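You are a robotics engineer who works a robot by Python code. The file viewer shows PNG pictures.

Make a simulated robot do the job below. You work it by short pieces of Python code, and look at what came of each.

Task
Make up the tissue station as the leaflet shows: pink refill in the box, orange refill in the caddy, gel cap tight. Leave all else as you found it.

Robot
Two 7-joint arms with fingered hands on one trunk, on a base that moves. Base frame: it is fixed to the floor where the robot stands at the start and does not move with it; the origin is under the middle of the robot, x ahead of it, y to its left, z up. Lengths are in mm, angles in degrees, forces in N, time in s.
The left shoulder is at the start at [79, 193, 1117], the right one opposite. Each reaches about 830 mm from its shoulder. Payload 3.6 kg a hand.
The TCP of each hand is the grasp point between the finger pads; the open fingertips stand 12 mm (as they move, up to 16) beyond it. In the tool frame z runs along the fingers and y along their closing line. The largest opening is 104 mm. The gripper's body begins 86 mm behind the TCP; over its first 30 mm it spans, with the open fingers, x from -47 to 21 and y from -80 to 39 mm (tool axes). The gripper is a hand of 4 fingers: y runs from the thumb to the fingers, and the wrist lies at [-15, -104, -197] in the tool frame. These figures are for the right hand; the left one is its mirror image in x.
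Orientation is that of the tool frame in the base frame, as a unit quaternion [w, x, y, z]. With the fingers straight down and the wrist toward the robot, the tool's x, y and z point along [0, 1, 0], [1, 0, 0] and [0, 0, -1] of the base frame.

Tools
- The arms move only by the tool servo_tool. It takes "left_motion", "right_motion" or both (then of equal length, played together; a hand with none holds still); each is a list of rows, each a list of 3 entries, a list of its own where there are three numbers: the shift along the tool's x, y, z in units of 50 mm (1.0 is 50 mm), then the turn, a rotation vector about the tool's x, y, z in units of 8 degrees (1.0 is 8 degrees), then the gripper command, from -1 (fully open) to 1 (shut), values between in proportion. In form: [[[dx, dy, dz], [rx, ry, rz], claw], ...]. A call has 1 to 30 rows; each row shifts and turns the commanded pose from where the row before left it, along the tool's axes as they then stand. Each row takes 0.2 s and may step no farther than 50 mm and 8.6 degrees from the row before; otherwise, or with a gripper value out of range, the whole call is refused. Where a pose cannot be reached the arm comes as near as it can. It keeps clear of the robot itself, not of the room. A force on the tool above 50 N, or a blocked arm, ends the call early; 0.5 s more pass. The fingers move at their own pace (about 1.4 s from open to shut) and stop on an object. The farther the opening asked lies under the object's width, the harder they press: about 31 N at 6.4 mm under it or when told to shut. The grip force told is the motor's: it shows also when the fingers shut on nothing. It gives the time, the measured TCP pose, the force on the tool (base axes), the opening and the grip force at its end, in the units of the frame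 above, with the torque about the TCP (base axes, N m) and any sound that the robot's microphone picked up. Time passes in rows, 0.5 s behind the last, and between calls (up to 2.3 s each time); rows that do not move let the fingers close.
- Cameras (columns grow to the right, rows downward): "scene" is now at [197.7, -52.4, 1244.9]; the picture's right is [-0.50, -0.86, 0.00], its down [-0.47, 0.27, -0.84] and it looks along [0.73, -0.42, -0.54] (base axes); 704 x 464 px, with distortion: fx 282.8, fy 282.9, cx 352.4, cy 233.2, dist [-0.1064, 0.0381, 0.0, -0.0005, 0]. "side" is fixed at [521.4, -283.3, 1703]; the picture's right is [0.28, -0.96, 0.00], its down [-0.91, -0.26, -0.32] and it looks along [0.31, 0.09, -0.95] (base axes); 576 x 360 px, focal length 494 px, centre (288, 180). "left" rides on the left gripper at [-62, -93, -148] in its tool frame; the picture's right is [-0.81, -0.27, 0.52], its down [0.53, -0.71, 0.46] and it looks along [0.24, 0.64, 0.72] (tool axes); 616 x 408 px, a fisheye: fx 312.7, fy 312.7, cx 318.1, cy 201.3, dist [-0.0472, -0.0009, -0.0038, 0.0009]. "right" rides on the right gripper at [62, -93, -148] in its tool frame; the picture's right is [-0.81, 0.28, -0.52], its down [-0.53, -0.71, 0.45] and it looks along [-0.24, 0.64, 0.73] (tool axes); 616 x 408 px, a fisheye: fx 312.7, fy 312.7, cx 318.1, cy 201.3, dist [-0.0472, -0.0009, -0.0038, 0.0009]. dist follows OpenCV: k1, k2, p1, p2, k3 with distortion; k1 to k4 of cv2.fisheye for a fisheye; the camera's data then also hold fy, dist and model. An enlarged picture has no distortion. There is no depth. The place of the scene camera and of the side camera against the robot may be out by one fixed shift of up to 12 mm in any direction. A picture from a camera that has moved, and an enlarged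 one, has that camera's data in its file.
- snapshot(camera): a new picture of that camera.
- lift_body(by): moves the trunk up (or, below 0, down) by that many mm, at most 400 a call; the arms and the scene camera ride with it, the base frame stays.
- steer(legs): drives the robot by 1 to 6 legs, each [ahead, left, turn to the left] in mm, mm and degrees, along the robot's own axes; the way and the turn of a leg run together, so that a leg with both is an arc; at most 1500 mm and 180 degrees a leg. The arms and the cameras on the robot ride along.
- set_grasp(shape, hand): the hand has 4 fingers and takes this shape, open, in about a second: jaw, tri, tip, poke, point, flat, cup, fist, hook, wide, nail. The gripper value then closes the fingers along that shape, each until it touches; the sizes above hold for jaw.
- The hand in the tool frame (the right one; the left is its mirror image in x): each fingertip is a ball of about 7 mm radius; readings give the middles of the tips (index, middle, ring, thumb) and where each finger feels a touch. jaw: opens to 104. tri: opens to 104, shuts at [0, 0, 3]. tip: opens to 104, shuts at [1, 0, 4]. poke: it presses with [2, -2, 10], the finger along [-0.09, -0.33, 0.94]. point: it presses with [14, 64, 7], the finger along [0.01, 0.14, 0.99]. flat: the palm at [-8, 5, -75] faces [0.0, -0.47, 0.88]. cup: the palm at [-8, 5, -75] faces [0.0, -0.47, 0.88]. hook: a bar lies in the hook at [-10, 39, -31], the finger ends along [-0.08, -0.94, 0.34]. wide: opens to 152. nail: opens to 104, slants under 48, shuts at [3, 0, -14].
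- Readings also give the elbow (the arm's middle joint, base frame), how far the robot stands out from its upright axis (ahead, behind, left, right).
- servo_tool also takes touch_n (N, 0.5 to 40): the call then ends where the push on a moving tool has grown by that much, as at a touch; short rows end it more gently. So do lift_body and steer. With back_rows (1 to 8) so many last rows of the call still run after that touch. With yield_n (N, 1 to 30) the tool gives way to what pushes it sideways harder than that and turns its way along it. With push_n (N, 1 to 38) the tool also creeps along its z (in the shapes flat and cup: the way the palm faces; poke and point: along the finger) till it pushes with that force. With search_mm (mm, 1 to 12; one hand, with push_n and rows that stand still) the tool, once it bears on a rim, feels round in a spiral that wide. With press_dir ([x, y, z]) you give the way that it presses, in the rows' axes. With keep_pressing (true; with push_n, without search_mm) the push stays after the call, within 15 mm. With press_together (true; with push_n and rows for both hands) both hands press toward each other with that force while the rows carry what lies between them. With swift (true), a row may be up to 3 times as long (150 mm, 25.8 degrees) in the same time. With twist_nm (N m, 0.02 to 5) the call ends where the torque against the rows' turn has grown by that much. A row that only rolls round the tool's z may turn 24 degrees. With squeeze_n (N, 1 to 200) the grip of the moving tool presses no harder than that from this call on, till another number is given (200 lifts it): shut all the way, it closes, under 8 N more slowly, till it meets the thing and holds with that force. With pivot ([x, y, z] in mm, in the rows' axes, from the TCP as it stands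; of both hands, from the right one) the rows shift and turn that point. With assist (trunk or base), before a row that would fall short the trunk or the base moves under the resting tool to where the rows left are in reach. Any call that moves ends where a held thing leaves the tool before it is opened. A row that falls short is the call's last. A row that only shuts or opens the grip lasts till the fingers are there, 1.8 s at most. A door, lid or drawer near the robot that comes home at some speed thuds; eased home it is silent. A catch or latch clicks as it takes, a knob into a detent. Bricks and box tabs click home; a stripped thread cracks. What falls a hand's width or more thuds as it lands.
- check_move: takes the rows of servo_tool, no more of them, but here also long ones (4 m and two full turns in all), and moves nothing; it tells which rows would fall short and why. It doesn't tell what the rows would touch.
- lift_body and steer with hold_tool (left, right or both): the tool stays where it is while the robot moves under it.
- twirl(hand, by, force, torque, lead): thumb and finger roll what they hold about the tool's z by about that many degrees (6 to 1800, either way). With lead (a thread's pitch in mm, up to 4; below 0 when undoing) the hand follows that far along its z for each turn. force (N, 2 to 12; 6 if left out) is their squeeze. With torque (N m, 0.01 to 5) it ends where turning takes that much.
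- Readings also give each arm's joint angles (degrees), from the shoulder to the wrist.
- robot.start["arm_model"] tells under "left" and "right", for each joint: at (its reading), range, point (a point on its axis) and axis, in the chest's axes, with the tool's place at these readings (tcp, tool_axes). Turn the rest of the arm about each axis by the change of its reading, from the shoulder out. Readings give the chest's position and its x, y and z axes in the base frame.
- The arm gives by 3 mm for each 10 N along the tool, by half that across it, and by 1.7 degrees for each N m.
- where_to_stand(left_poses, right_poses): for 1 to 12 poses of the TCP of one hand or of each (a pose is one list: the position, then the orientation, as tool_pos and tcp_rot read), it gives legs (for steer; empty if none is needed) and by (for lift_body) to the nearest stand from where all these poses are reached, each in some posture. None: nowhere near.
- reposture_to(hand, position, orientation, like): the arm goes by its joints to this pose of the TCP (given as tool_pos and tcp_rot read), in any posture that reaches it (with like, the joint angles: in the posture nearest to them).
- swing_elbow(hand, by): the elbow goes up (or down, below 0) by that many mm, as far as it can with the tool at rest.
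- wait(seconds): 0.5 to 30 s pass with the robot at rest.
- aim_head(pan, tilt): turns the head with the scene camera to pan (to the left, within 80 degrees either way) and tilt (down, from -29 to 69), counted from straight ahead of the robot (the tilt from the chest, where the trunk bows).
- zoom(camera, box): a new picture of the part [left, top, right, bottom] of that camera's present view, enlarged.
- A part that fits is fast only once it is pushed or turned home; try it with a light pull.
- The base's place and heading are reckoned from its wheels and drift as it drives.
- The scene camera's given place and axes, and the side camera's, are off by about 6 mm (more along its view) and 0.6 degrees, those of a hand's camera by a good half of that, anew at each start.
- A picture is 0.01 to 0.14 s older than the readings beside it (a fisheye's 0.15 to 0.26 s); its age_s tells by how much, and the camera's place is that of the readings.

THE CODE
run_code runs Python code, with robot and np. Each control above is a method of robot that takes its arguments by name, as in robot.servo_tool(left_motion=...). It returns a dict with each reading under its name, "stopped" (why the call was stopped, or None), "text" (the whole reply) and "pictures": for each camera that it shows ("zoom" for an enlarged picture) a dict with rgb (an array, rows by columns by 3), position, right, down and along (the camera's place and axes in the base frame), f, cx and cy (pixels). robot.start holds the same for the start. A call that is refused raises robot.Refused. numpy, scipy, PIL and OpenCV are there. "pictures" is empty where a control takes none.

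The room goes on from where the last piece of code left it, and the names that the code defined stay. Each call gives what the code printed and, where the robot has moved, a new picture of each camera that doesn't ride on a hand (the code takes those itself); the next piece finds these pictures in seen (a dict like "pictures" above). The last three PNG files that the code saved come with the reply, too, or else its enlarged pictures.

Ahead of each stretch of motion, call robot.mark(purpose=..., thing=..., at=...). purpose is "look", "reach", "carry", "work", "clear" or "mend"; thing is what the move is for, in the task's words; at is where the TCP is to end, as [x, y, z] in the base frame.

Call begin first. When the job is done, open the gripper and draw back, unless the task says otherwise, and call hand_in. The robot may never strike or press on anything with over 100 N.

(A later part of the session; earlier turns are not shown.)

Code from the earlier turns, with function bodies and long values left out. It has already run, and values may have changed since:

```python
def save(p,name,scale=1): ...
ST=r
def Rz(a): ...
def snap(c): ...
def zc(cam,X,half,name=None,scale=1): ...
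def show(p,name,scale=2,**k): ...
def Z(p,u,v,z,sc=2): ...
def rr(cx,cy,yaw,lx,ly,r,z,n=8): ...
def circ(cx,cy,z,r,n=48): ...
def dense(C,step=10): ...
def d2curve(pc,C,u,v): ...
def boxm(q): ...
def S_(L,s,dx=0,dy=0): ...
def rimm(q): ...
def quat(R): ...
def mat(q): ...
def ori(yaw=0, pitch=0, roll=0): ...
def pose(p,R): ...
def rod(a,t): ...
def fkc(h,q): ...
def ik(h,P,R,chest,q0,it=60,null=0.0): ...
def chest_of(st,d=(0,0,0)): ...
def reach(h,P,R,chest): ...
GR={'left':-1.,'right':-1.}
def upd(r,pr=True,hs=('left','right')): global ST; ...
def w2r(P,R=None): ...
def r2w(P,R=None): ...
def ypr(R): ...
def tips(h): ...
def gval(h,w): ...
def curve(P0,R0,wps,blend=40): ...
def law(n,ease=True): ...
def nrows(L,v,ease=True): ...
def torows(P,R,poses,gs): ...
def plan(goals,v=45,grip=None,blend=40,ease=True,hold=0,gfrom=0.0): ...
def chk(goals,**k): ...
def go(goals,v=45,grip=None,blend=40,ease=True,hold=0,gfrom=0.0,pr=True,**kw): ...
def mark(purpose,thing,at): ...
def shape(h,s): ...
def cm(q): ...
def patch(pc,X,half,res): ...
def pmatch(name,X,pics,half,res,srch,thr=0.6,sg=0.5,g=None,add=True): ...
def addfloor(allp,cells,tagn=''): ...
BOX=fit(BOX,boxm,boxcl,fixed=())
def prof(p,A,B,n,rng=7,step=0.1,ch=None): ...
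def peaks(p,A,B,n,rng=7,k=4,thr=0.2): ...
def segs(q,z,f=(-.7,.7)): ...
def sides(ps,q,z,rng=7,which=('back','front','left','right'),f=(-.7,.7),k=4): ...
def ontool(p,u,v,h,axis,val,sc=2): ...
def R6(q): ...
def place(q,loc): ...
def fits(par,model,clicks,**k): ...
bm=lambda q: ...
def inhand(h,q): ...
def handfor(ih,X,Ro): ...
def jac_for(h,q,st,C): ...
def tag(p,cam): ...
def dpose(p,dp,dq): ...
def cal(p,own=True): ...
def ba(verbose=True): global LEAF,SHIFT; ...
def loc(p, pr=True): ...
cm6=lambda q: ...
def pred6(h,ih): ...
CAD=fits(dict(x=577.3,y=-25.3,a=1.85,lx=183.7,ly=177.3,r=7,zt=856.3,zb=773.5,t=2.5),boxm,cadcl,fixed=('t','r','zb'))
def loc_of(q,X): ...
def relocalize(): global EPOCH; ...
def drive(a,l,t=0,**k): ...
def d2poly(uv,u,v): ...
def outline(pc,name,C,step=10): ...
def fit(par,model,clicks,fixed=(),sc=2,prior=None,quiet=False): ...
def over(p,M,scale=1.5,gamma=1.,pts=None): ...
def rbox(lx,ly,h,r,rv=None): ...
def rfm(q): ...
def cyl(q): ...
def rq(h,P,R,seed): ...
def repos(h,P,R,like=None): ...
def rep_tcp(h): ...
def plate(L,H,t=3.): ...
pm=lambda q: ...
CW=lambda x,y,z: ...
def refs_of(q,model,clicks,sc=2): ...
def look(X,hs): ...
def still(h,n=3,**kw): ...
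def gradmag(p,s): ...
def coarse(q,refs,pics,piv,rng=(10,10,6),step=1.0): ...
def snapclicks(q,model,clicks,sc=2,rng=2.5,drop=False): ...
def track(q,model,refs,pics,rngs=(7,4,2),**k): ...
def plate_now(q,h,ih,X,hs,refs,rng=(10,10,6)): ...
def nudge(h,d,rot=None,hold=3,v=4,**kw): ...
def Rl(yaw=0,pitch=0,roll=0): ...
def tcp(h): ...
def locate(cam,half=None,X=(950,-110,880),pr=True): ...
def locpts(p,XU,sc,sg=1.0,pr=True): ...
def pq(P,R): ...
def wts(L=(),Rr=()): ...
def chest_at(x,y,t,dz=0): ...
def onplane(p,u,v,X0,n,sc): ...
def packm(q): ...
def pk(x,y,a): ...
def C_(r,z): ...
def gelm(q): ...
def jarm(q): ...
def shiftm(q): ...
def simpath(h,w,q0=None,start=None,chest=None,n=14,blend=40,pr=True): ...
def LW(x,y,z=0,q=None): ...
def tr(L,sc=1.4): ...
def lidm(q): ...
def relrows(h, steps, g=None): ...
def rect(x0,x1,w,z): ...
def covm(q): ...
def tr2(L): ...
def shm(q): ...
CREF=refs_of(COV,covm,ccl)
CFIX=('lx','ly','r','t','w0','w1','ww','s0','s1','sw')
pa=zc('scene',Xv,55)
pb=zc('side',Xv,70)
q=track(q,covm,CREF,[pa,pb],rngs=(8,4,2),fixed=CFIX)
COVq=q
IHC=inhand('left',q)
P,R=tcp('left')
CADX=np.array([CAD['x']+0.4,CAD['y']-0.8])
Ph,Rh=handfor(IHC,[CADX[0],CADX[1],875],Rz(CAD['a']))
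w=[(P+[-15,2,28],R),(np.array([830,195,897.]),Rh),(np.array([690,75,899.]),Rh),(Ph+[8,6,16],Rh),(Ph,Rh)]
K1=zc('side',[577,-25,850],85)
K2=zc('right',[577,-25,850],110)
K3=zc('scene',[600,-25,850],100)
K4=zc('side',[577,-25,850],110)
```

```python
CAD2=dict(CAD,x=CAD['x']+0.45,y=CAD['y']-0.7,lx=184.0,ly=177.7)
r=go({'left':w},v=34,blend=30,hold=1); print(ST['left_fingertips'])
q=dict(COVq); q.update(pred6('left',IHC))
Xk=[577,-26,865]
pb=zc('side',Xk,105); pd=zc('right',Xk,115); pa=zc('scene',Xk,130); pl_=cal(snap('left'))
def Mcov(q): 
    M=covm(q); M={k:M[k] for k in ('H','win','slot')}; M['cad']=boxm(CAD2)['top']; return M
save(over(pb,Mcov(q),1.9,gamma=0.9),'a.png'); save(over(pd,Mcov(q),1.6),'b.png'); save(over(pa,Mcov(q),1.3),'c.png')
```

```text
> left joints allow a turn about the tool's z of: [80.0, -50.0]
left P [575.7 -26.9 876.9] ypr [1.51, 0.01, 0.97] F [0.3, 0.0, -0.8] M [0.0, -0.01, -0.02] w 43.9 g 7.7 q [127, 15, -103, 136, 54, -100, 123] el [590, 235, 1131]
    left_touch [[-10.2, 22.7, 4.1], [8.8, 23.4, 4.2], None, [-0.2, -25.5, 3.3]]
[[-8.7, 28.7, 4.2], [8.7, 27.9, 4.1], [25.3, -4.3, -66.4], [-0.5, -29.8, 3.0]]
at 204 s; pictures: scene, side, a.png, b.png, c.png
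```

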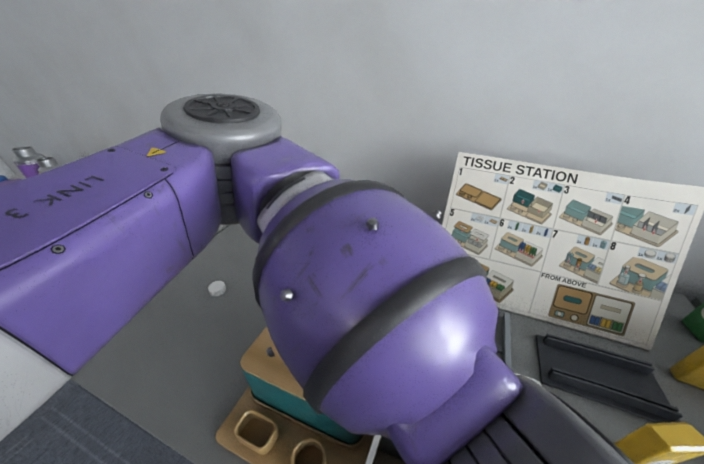

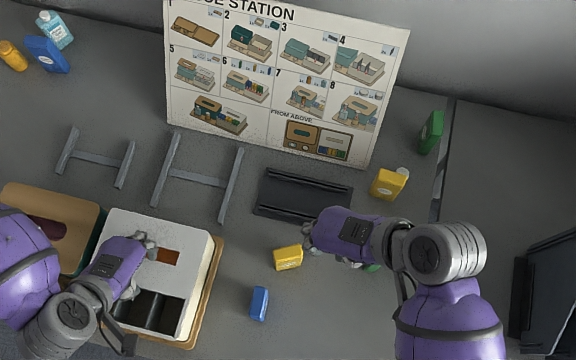

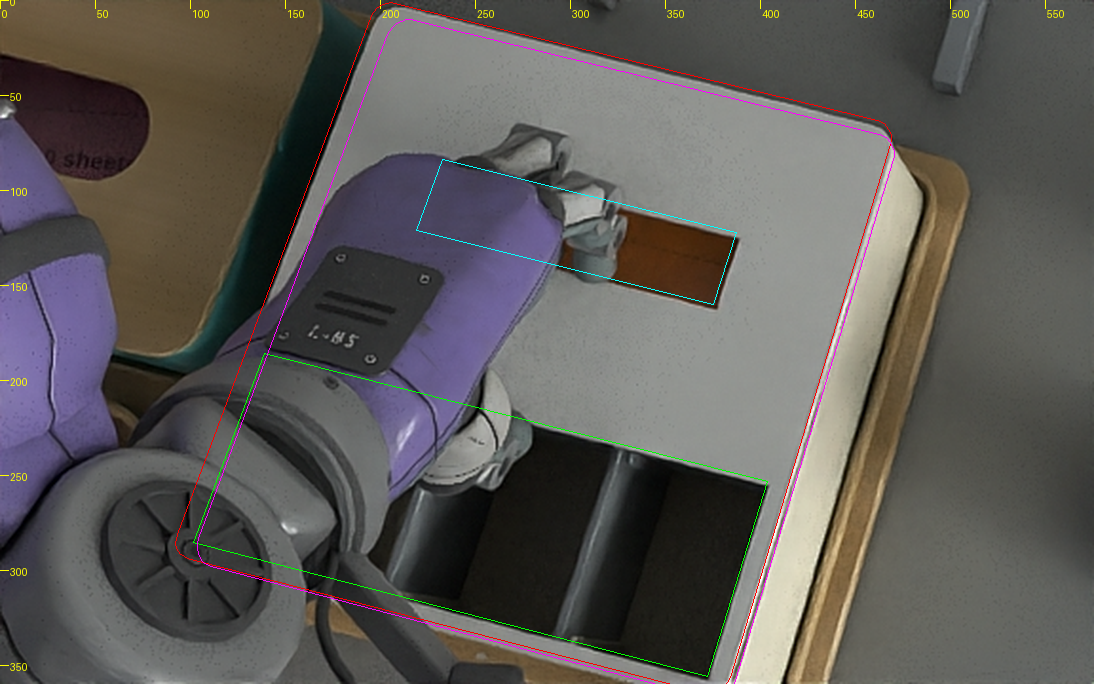

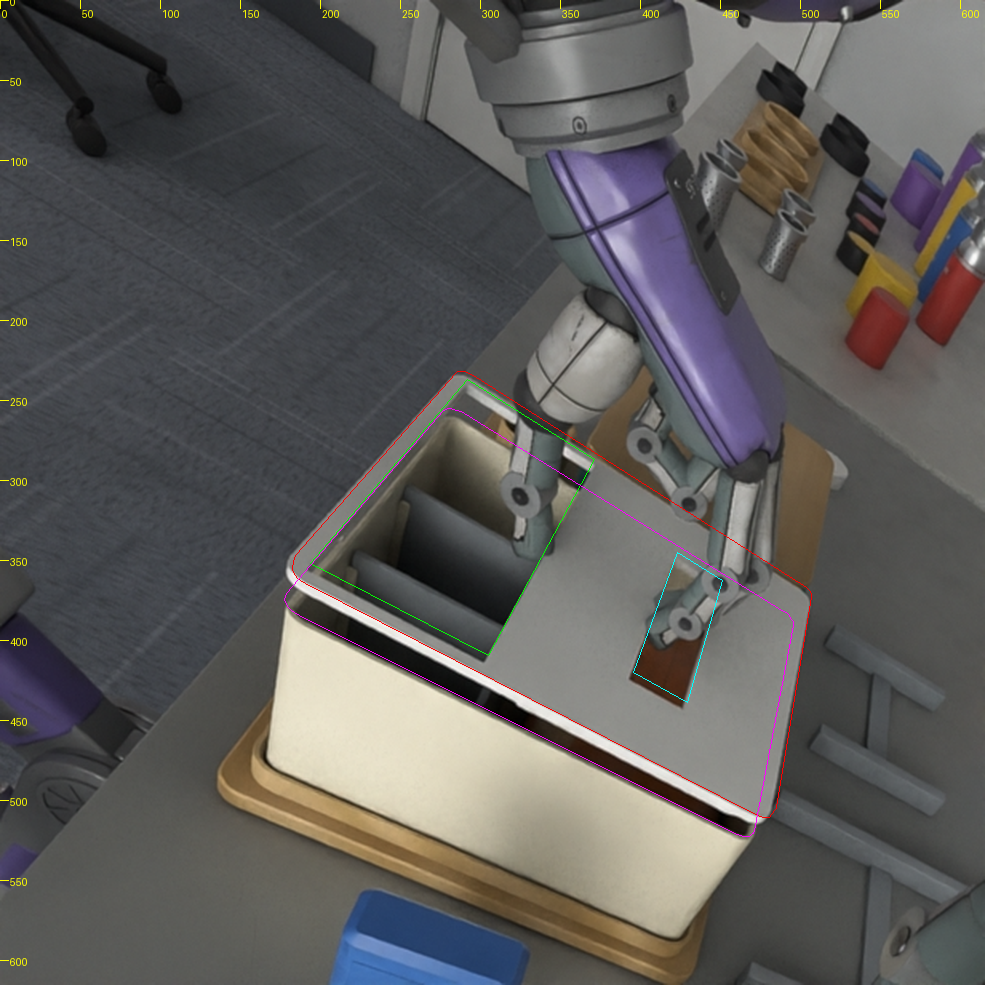

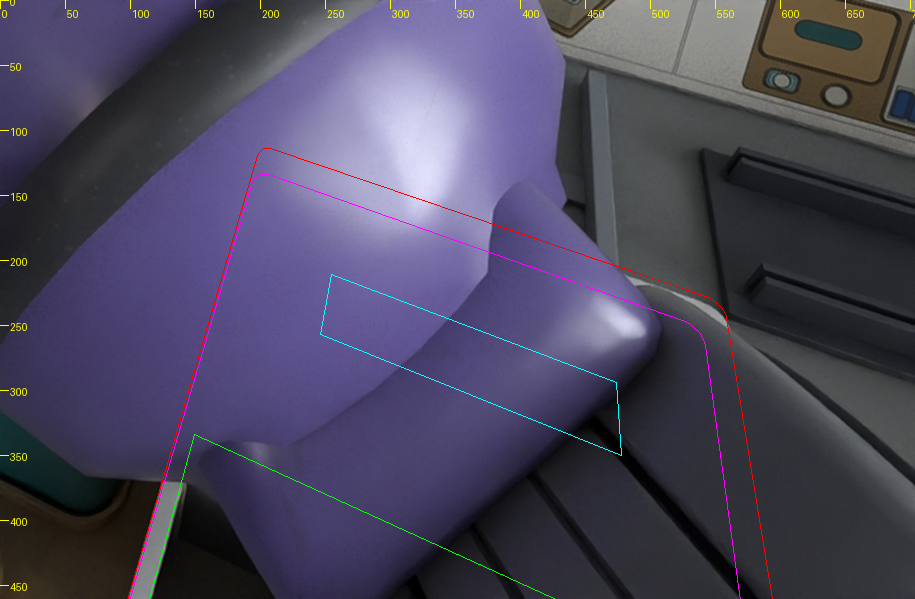

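```python
cl=[(pb,'H',S_([(470,25),(650,69),(850,117),(360,55),(330,135),(295,230),(876,200),(820,390),(760,595),(460,632),(620,672)],1.9)),
    (pb,'win',S_([(570,436),(660,458),(740,478),(756,530),(722,635),(470,613),(660,664)],1.9)),
    (pb,'slot',S_([(650,217),(720,234),(729,272),(690,302),(635,289)],1.9)),
    (pd,'H',S_([(430,398),(370,467),(310,535),(330,606),(420,653),(490,690),(808,620),(795,700),(780,790),(490,389),(620,474),(790,585)],1.6)),
    (pd,'win',S_([(350,588),(450,641),(505,628),(535,572)],1.6)),
    (pd,'slot',S_([(655,694),(636,660),(692,680)],1.6)),
    (pa,'H',S_([(158,500),(136,580)],1.3))]
q=fits(q,covm,cl,fixed=CFIX); COVq=q; CREF2=refs_of(q,covm,cl)
print('rel',loc_of(CAD2,[q['x'],q['y'],q['z']]),q['a']-CAD2['a'])
save(over(pb,Mcov(q),1.9,gamma=0.9),'a.png'); save(over(pd,Mcov(q),1.6),'b.png')
pe=zc('right',[590,-112,865],50); show(pe,'c.png',1.5)
```

```text
x=578.00(0.1) y=-26.86(0.2) z=871.84(0.2) a=2.09(0.1) b=0.39(0.2) c=0.59(0.1) | res rms 0.97 max 2.8
rel [  0.4  -0.9 871.8] 0.003258312661758467
at 204 s; pictures: a.png, b.png, c.png
```

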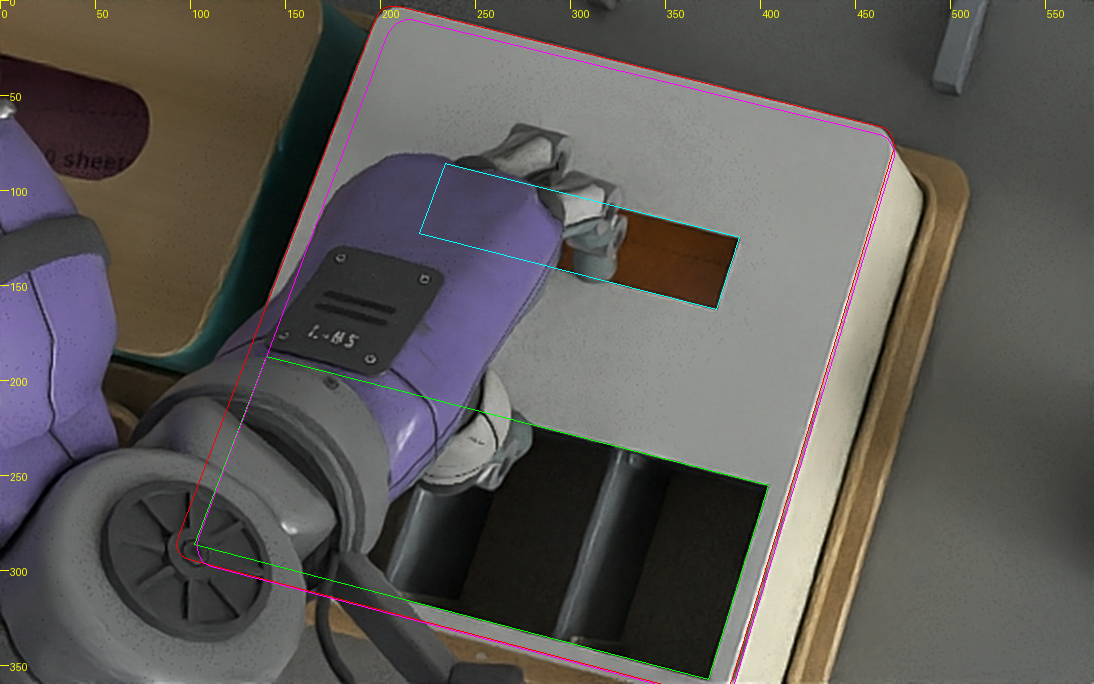

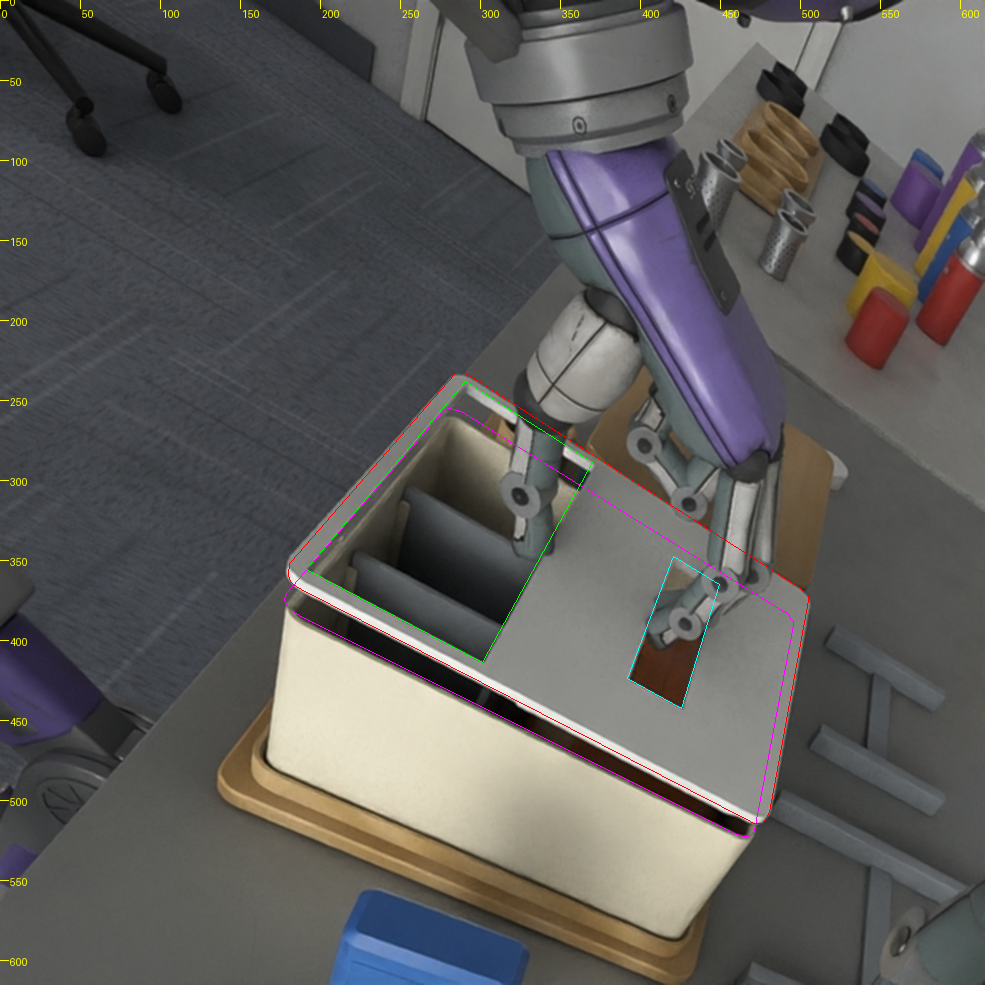

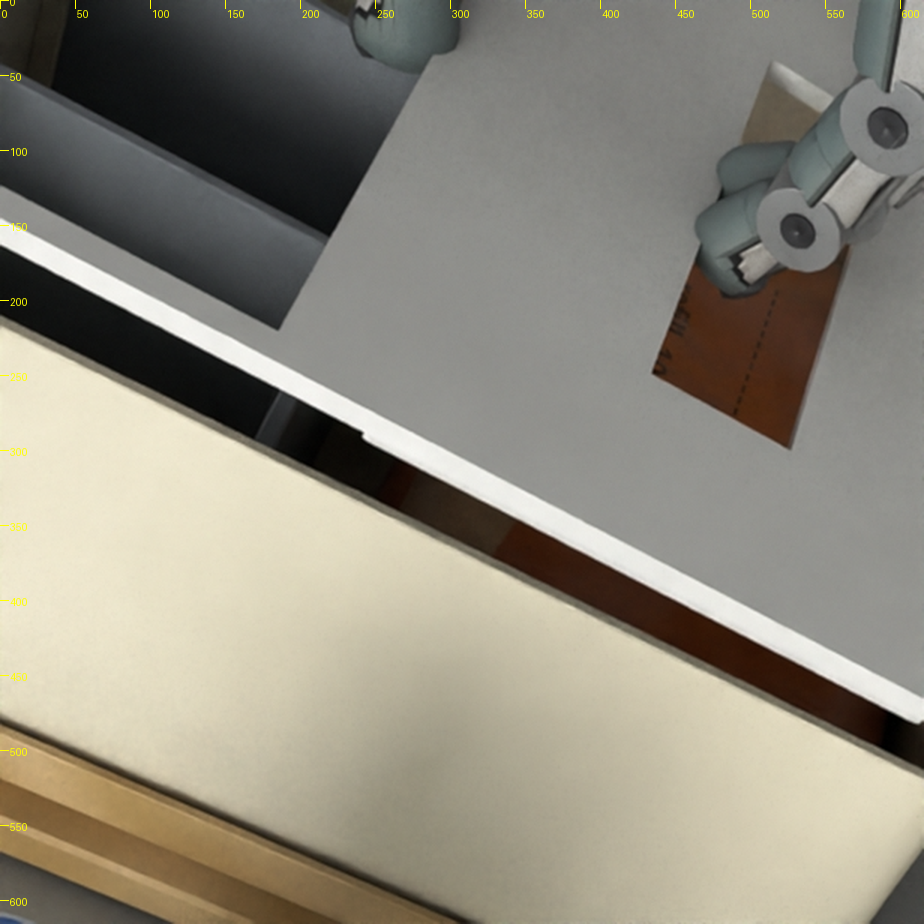

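```python
st=[((-0.4,0.9,-z),None) for z in (1.5,3.5,5.5,7.5,9.5,11,12.5,13,13)]
r=robot.servo_tool(left_motion=relrows('left',st),touch_n=3); upd(r,True,['left']); print(ST['left_fingertips'])
pb=zc('side',Xk,105); pd=zc('right',Xk,115); pa=zc('scene',Xk,130)
q=dict(COVq,x=CAD2['x'],y=CAD2['y'],z=861)
q=track(q,covm,CREF2,[pb,pd],rngs=(6,3,2),fixed=CFIX); COVq=q
print('rel',loc_of(CAD2,[q['x'],q['y'],q['z']]),q['a']-CAD2['a'])
save(over(pb,Mcov(q),1.9,gamma=0.9),'a.png'); save(over(pd,{},1.6),'b.png')
pe=zc('right',[590,-112,860],75); show(pe,'c.png',1.5)
```

```text
> left joints allow a turn about the tool's z of: [80.0, -50.0]
left P [575.1 -25.9 864.8] ypr [1.51, 0.18, 1.13] F [0.3, 0.5, 2.0] M [-0.01, 0.03, 0.03] w 43.9 g 7.9 q [125, 15, -104, 136, 52, -100, 123] el [586, 236, 1125]
    left_touch [[-8.4, 24.1, 2.9], [8.6, 23.5, 4.6], None, [0.3, -25.2, 2.7]]
[[-8.7, 28.7, 4.2], [8.7, 27.9, 4.1], [25.3, -4.3, -66.4], [-0.5, -29.8, 3.0]]
x=577.72(0.1) y=-25.86(0.2) z=859.33(0.3) a=2.23(0.1) b=0.45(0.2) c=-1.15(0.1) | res rms 0.62 max 1.9
edges found 38 of 40
rel [  0.2   0.1 859.3] 0.14003813346991656
at 206 s; pictures: scene, side, a.png, b.png, c.png
```

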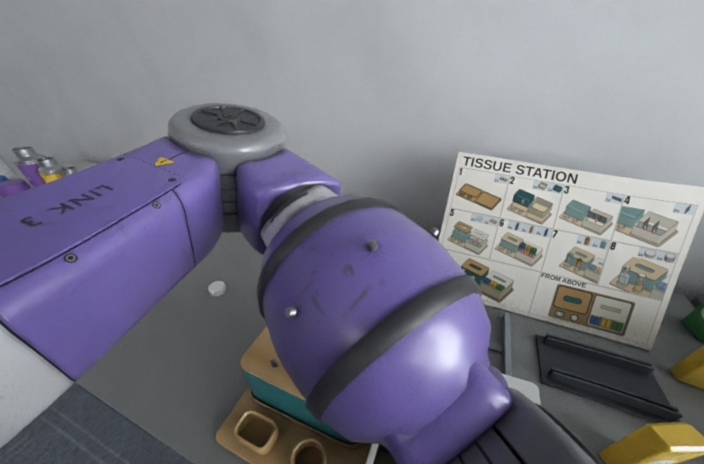

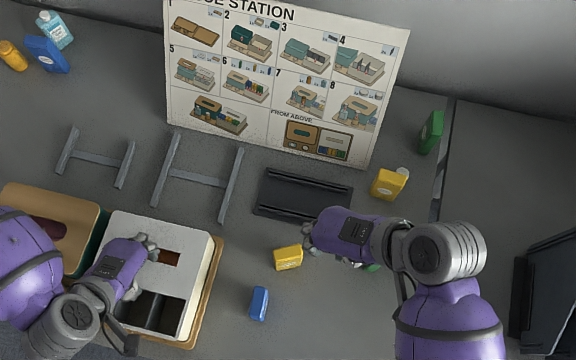

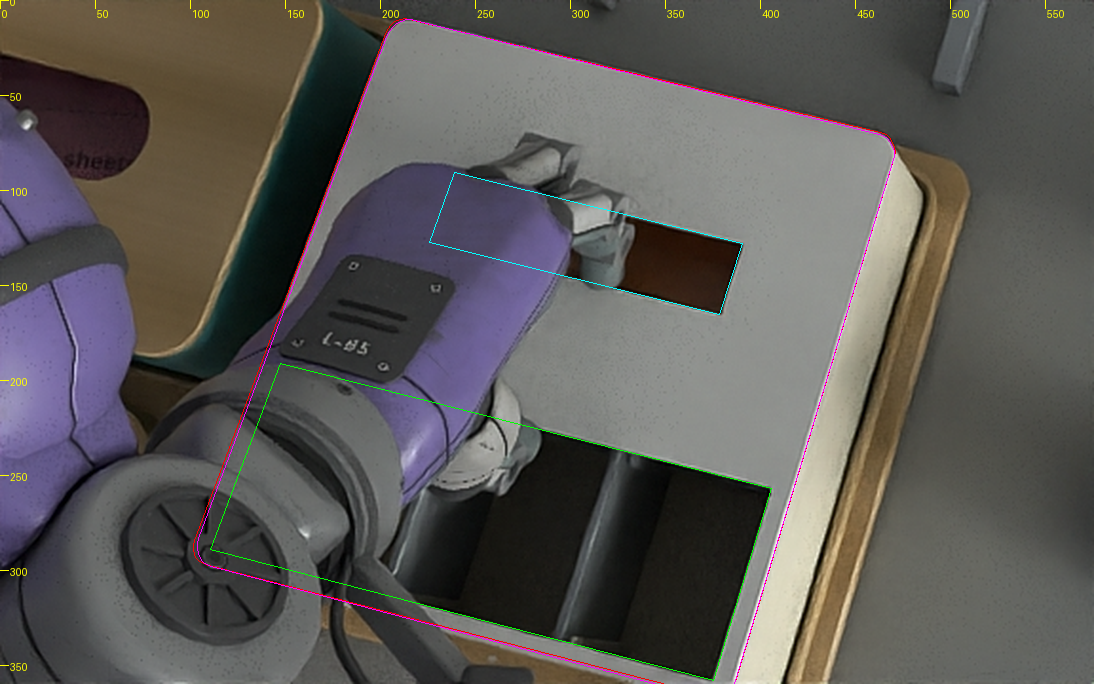

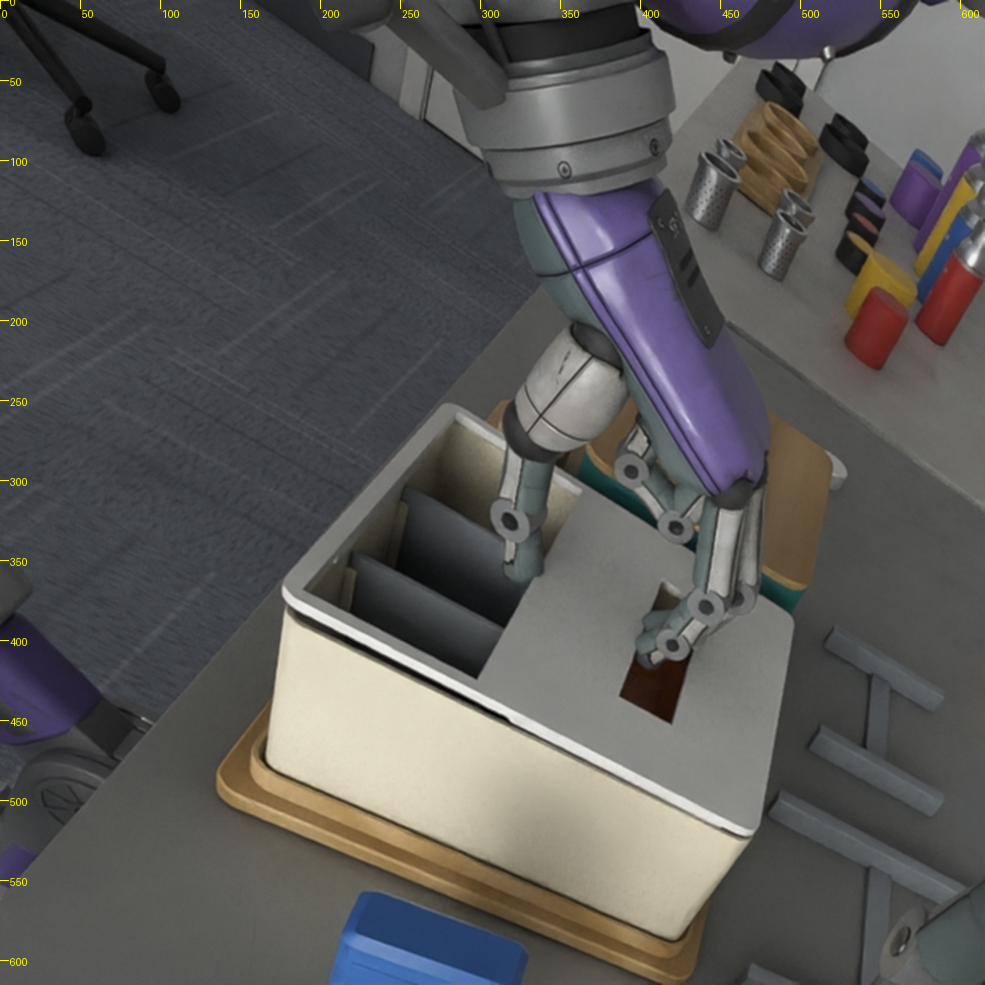

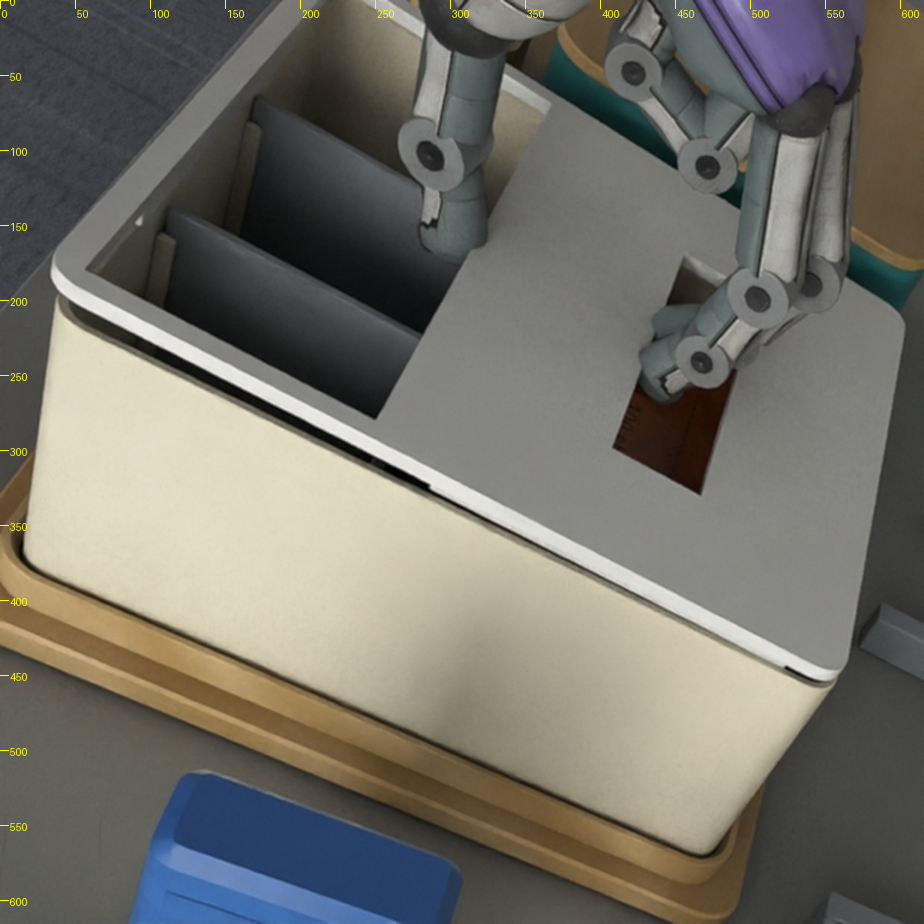

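```python
e1=zc('right',CW(-10,-89,858),26); e2=zc('right',CW(-80,-75,858),26); e3=zc('left',CW(-70,-70,858),70)
show(e1,'a.png',1.4); show(e2,'b.png',1.4,gamma=0.8); show(e3,'c.png',1.4,gamma=0.8)
```

```text
at 206 s; pictures: a.png, b.png, c.png
```

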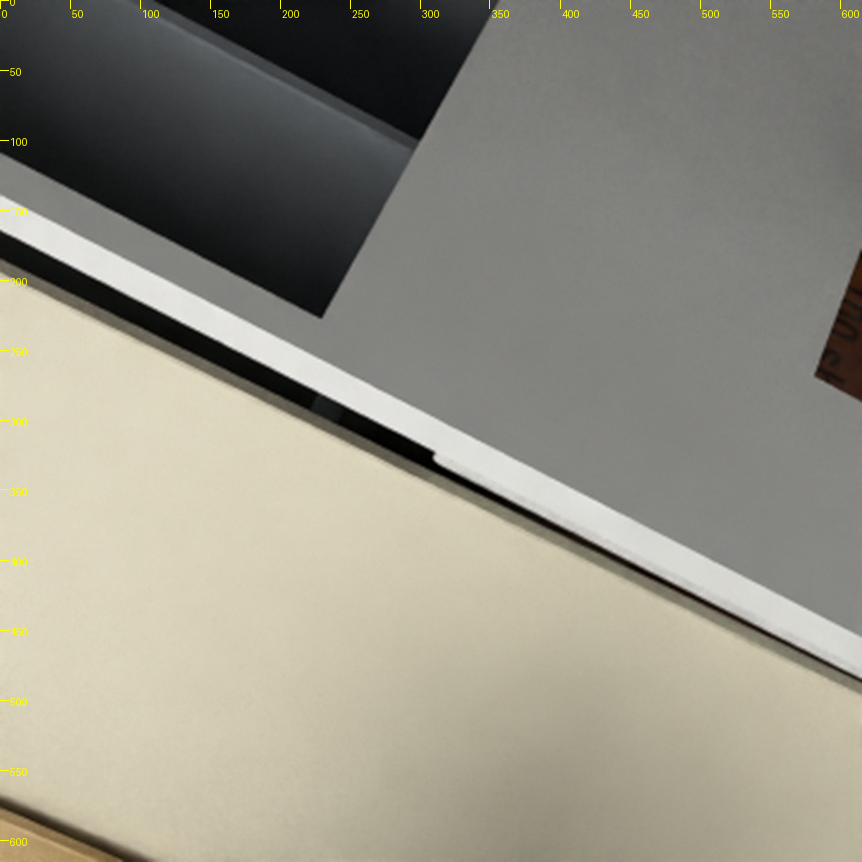

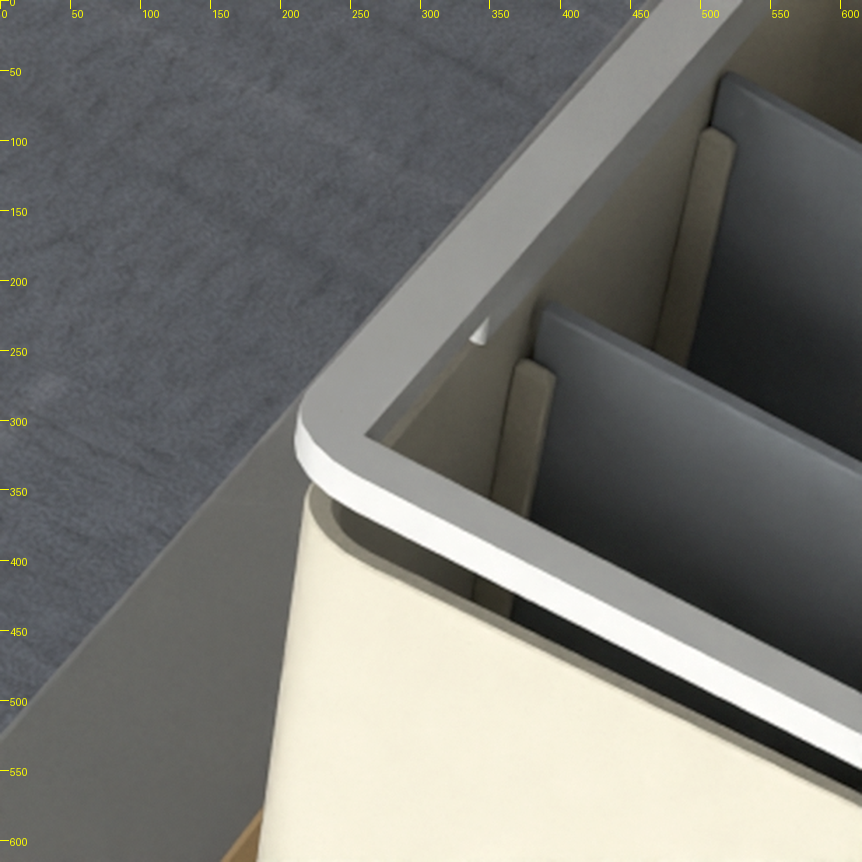

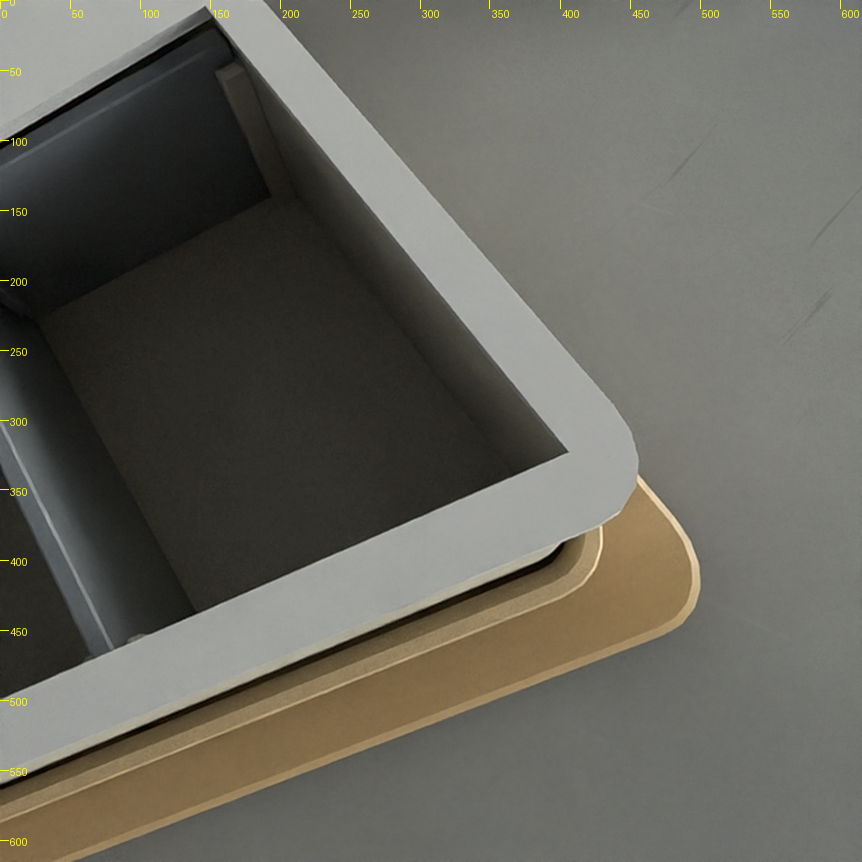

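```python
g=gval('left',54); g2=gval('left',22)
P,R=tcp('left')
mark('work','white cover',(P+[3,0,5]).tolist())
r=robot.servo_tool(left_motion=[[[0,0,0],[0,0,0],g]]); GR['left']=g; upd(r,False)
rows=torows(P,R,[(P+[0,0,5],R),(P+[0,0,12],R),(P+[0,0,15],R),(P+[1,0,15],R),(P+[2,0,14],R),(P+[2,0,12],R)],[g,g,g2,g2,g2,g2])
r=robot.servo_tool(left_motion=rows); GR['left']=g2; upd(r,True,['left']); print(ST['left_fingertips']); print(tips('left'))
pe=zc('right',[585,-60,865],100); show(pe,'c.png',1.5)
```

```text
> left joints allow a turn about the tool's z of: [80.0, -50.0]
left P [576.7 -27.5 876.8] ypr [1.51, 0.18, 1.13] F [0.3, 0.1, 0.6] M [0.0, 0.01, 0.0] w 23.6 g 0.0 q [126, 15, -103, 136, 54, -100, 122] el [592, 238, 1130]
[[-8.6, 17.1, 4.0], [8.8, 18.1, 2.3], [25.5, -6.4, -55.7], [-0.4, -17.8, 2.0]]
[[594.  -35.6 872.7]
 [594.5 -18.2 874.7]
 [569.5  -3.3 933. ]
 [558.9 -28.3 874.7]]
at 209 s; pictures: scene, side, c.png
```

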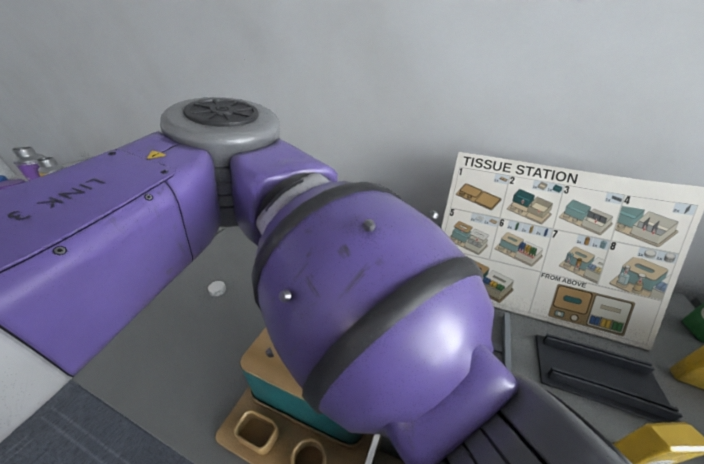

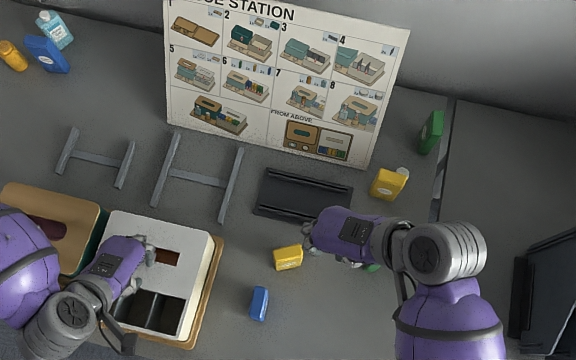

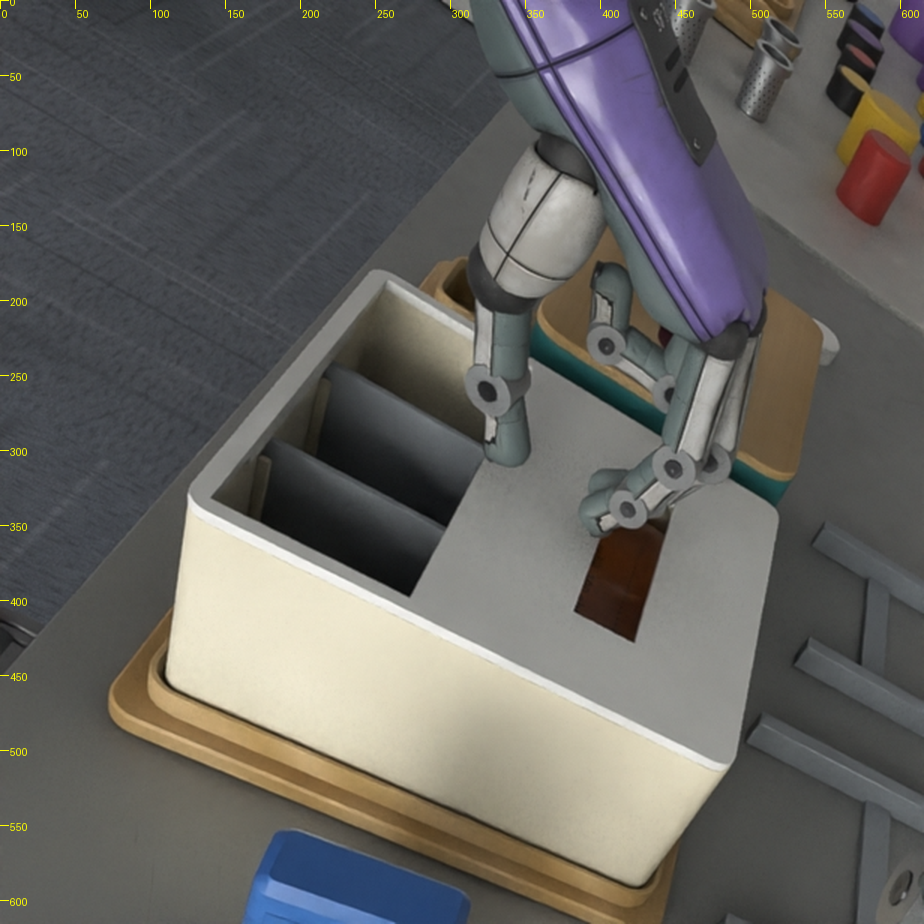

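```python
st=[((0,0,-z),None) for z in (3,6,9,11,13,15,17)]
r=robot.servo_tool(left_motion=relrows('left',st),touch_n=12); upd(r,True,['left']); print(ST['left_fingertips']); print(tips('left'))
pe=zc('right',[585,-60,865],100); show(pe,'c.png',1.5); pb=zc('side',Xk,105); save(over(pb,Mcov(dict(COVq,x=CAD2['x'],y=CAD2['y'],z=860,a=CAD2['a'],b=0,c=0)),1.7),'a.png')
```

```text
STOPPED: stopped in row 5 (left hand): the force on the tool changed by as much as was asked; the commanded pose now lies on the row's line, as far along as the tool got
  > left joints allow a turn about the tool's z of: [80.0, -50.0]
  > heard: snap
  > stopped in row 5 (left hand): the force on the tool changed by as much as was asked; the commanded pose now lies on the row's line, as far along as the tool got
left P [576.9 -27.  871.4] ypr [1.51, 0.09, 1.05] F [-0.7, 0.4, -0.5] M [0.02, 0.01, -0.01] w 21.1 g 7.9 q [126, 15, -104, 136, 53, -100, 123] el [594, 237, 1127]
[[-7.5, 12.9, 2.5], [8.9, 13.3, 2.8], [24.8, -7.8, -57.7], [-1.0, -8.5, 0.1]]
[[590.  -34.1 868.8]
 [589.9 -17.7 868.8]
 [568.3  -3.5 929.5]
 [568.4 -28.2 871.3]]
at 210 s; pictures: scene, side, c.png, a.png
```

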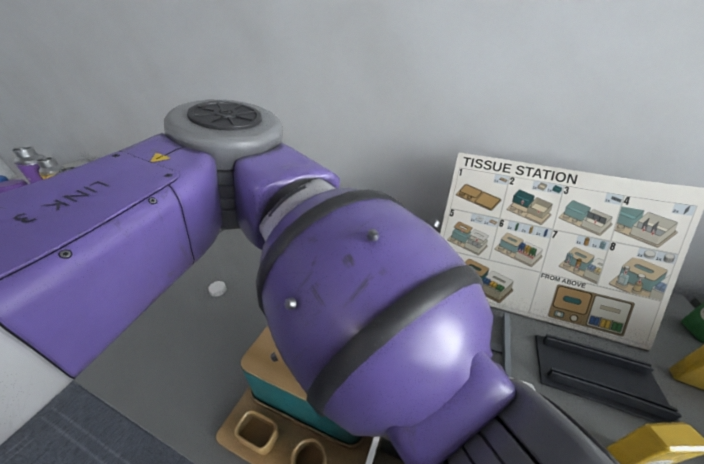

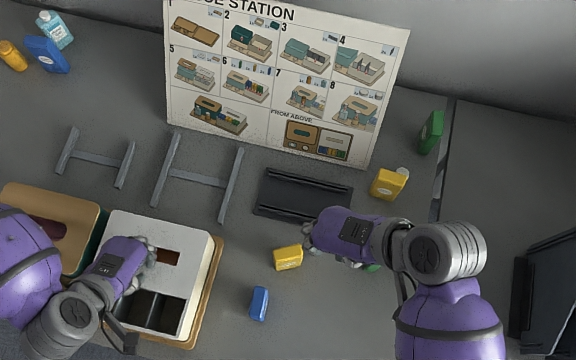

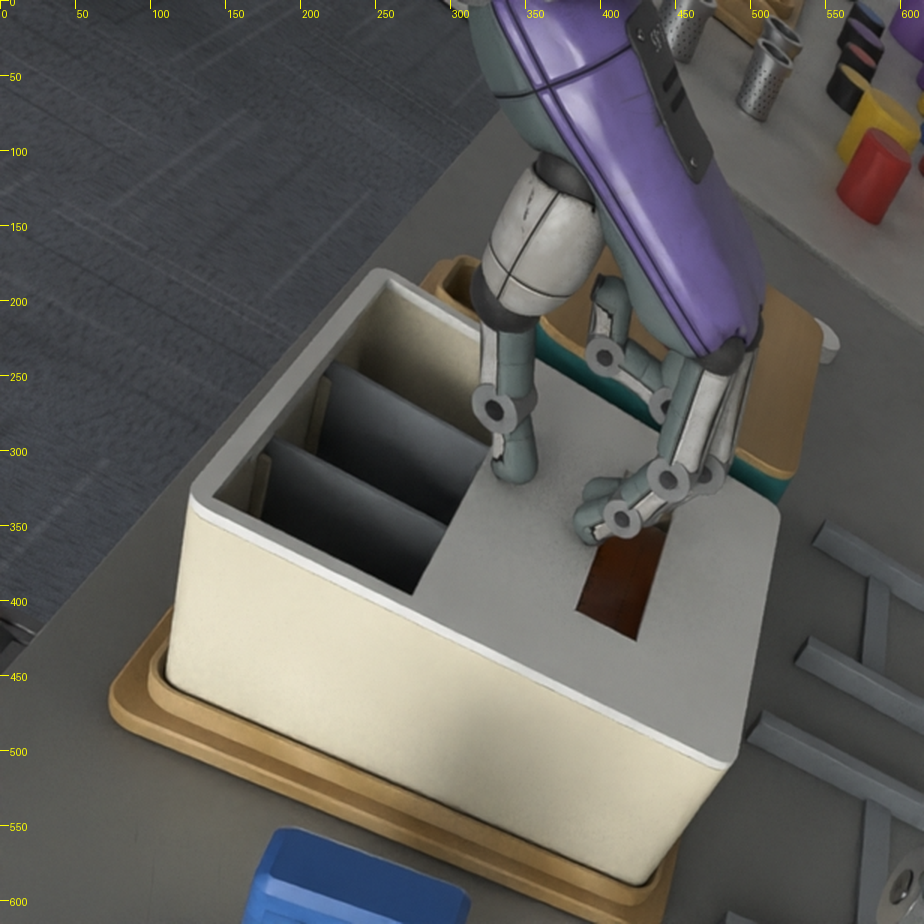

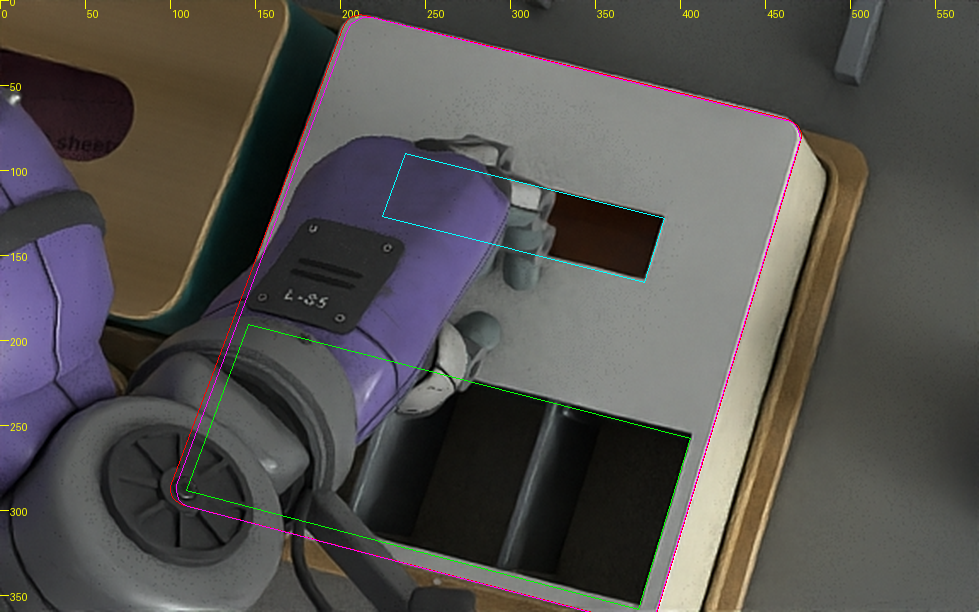

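```python
P,R=tcp('left'); Rp=ori(2,-2); Xp=np.array([BOX['x']+38,BOX['y']+1.3,884.])
w=[(P+[3,3,20],R),(Xp+[-8,-20,10],Rp),(Xp,Rp)]
chk({'left':w+[(Xp-[0,0,15],Rp)]})
mark('work','wooden lid',(Xp-[0,0,9]).tolist())
r=go({'left':w},v=30,blend=15,grip={'left':gval('left',14)})
st=[((0,0,-z),None) for z in (4,7,10,12,14,16,18,20)]
r=robot.servo_tool(left_motion=relrows('left',st),touch_n=14); upd(r,True,['left']); print(ST['left_fingertips']); print(tips('left'))
pe=zc('right',[600,176,865],70); show(pe,'c.png',1.4); pb=zc('side',Xk,105); save(over(pb,Mcov(dict(COVq,x=CAD2['x'],y=CAD2['y'],z=860,a=CAD2['a'],b=0,c=0)),1.7),'a.png')
```

```text
8 rows: every row is in reach
left fingertips at the last pose, as now bent (base frame): [[650.0, 169.0, 864.0], [649.0, 186.0, 864.0], [631.0, 202.0, 925.0], [627.0, 176.0, 867.0]]
  > left joints allow a turn about the tool's z of: [240.0, -90.0]
left P [639.7 177.2 881.9] ypr [1.51, -2.03, -0.06] F [-0.7, 0.5, 0.1] M [-0.02, -0.01, 0.01] w 13.6 g 0.0 q [130, 65, -108, 140, 49, -74, 84] el [437, 457, 1133]
STOPPED: stopped in row 7 (left hand): the force on the tool changed by as much as was asked; the commanded pose now lies on the row's line, as far along as the tool got
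  > left joints allow a turn about the tool's z of: [240.0, -90.0]
  > stopped in row 7 (left hand): the force on the tool changed by as much as was asked; the commanded pose now lies on the row's line, as far along as the tool got
left P [640.2 177.6 876.5] ypr [1.67, -1.38, -0.22] F [-0.1, 0.2, 3.2] M [0.0, -0.03, 0.01] w 12.4 g 0.0 q [128, 65, -108, 140, 47, -74, 85] el [438, 457, 1126]
    left_touch [[-6.0, 16.7, 11.9], None, None, None]
[[-8.5, 13.9, 4.2], [9.3, 14.0, 4.0], [24.6, -7.6, -54.7], [-0.3, -15.2, 3.1]]
[[654.2 169.4 872. ]
 [653.8 187.2 872.1]
 [633.2 202.2 931.3]
 [624.9 176.8 873.8]]
at 215 s; pictures: scene, side, c.png, a.png
```

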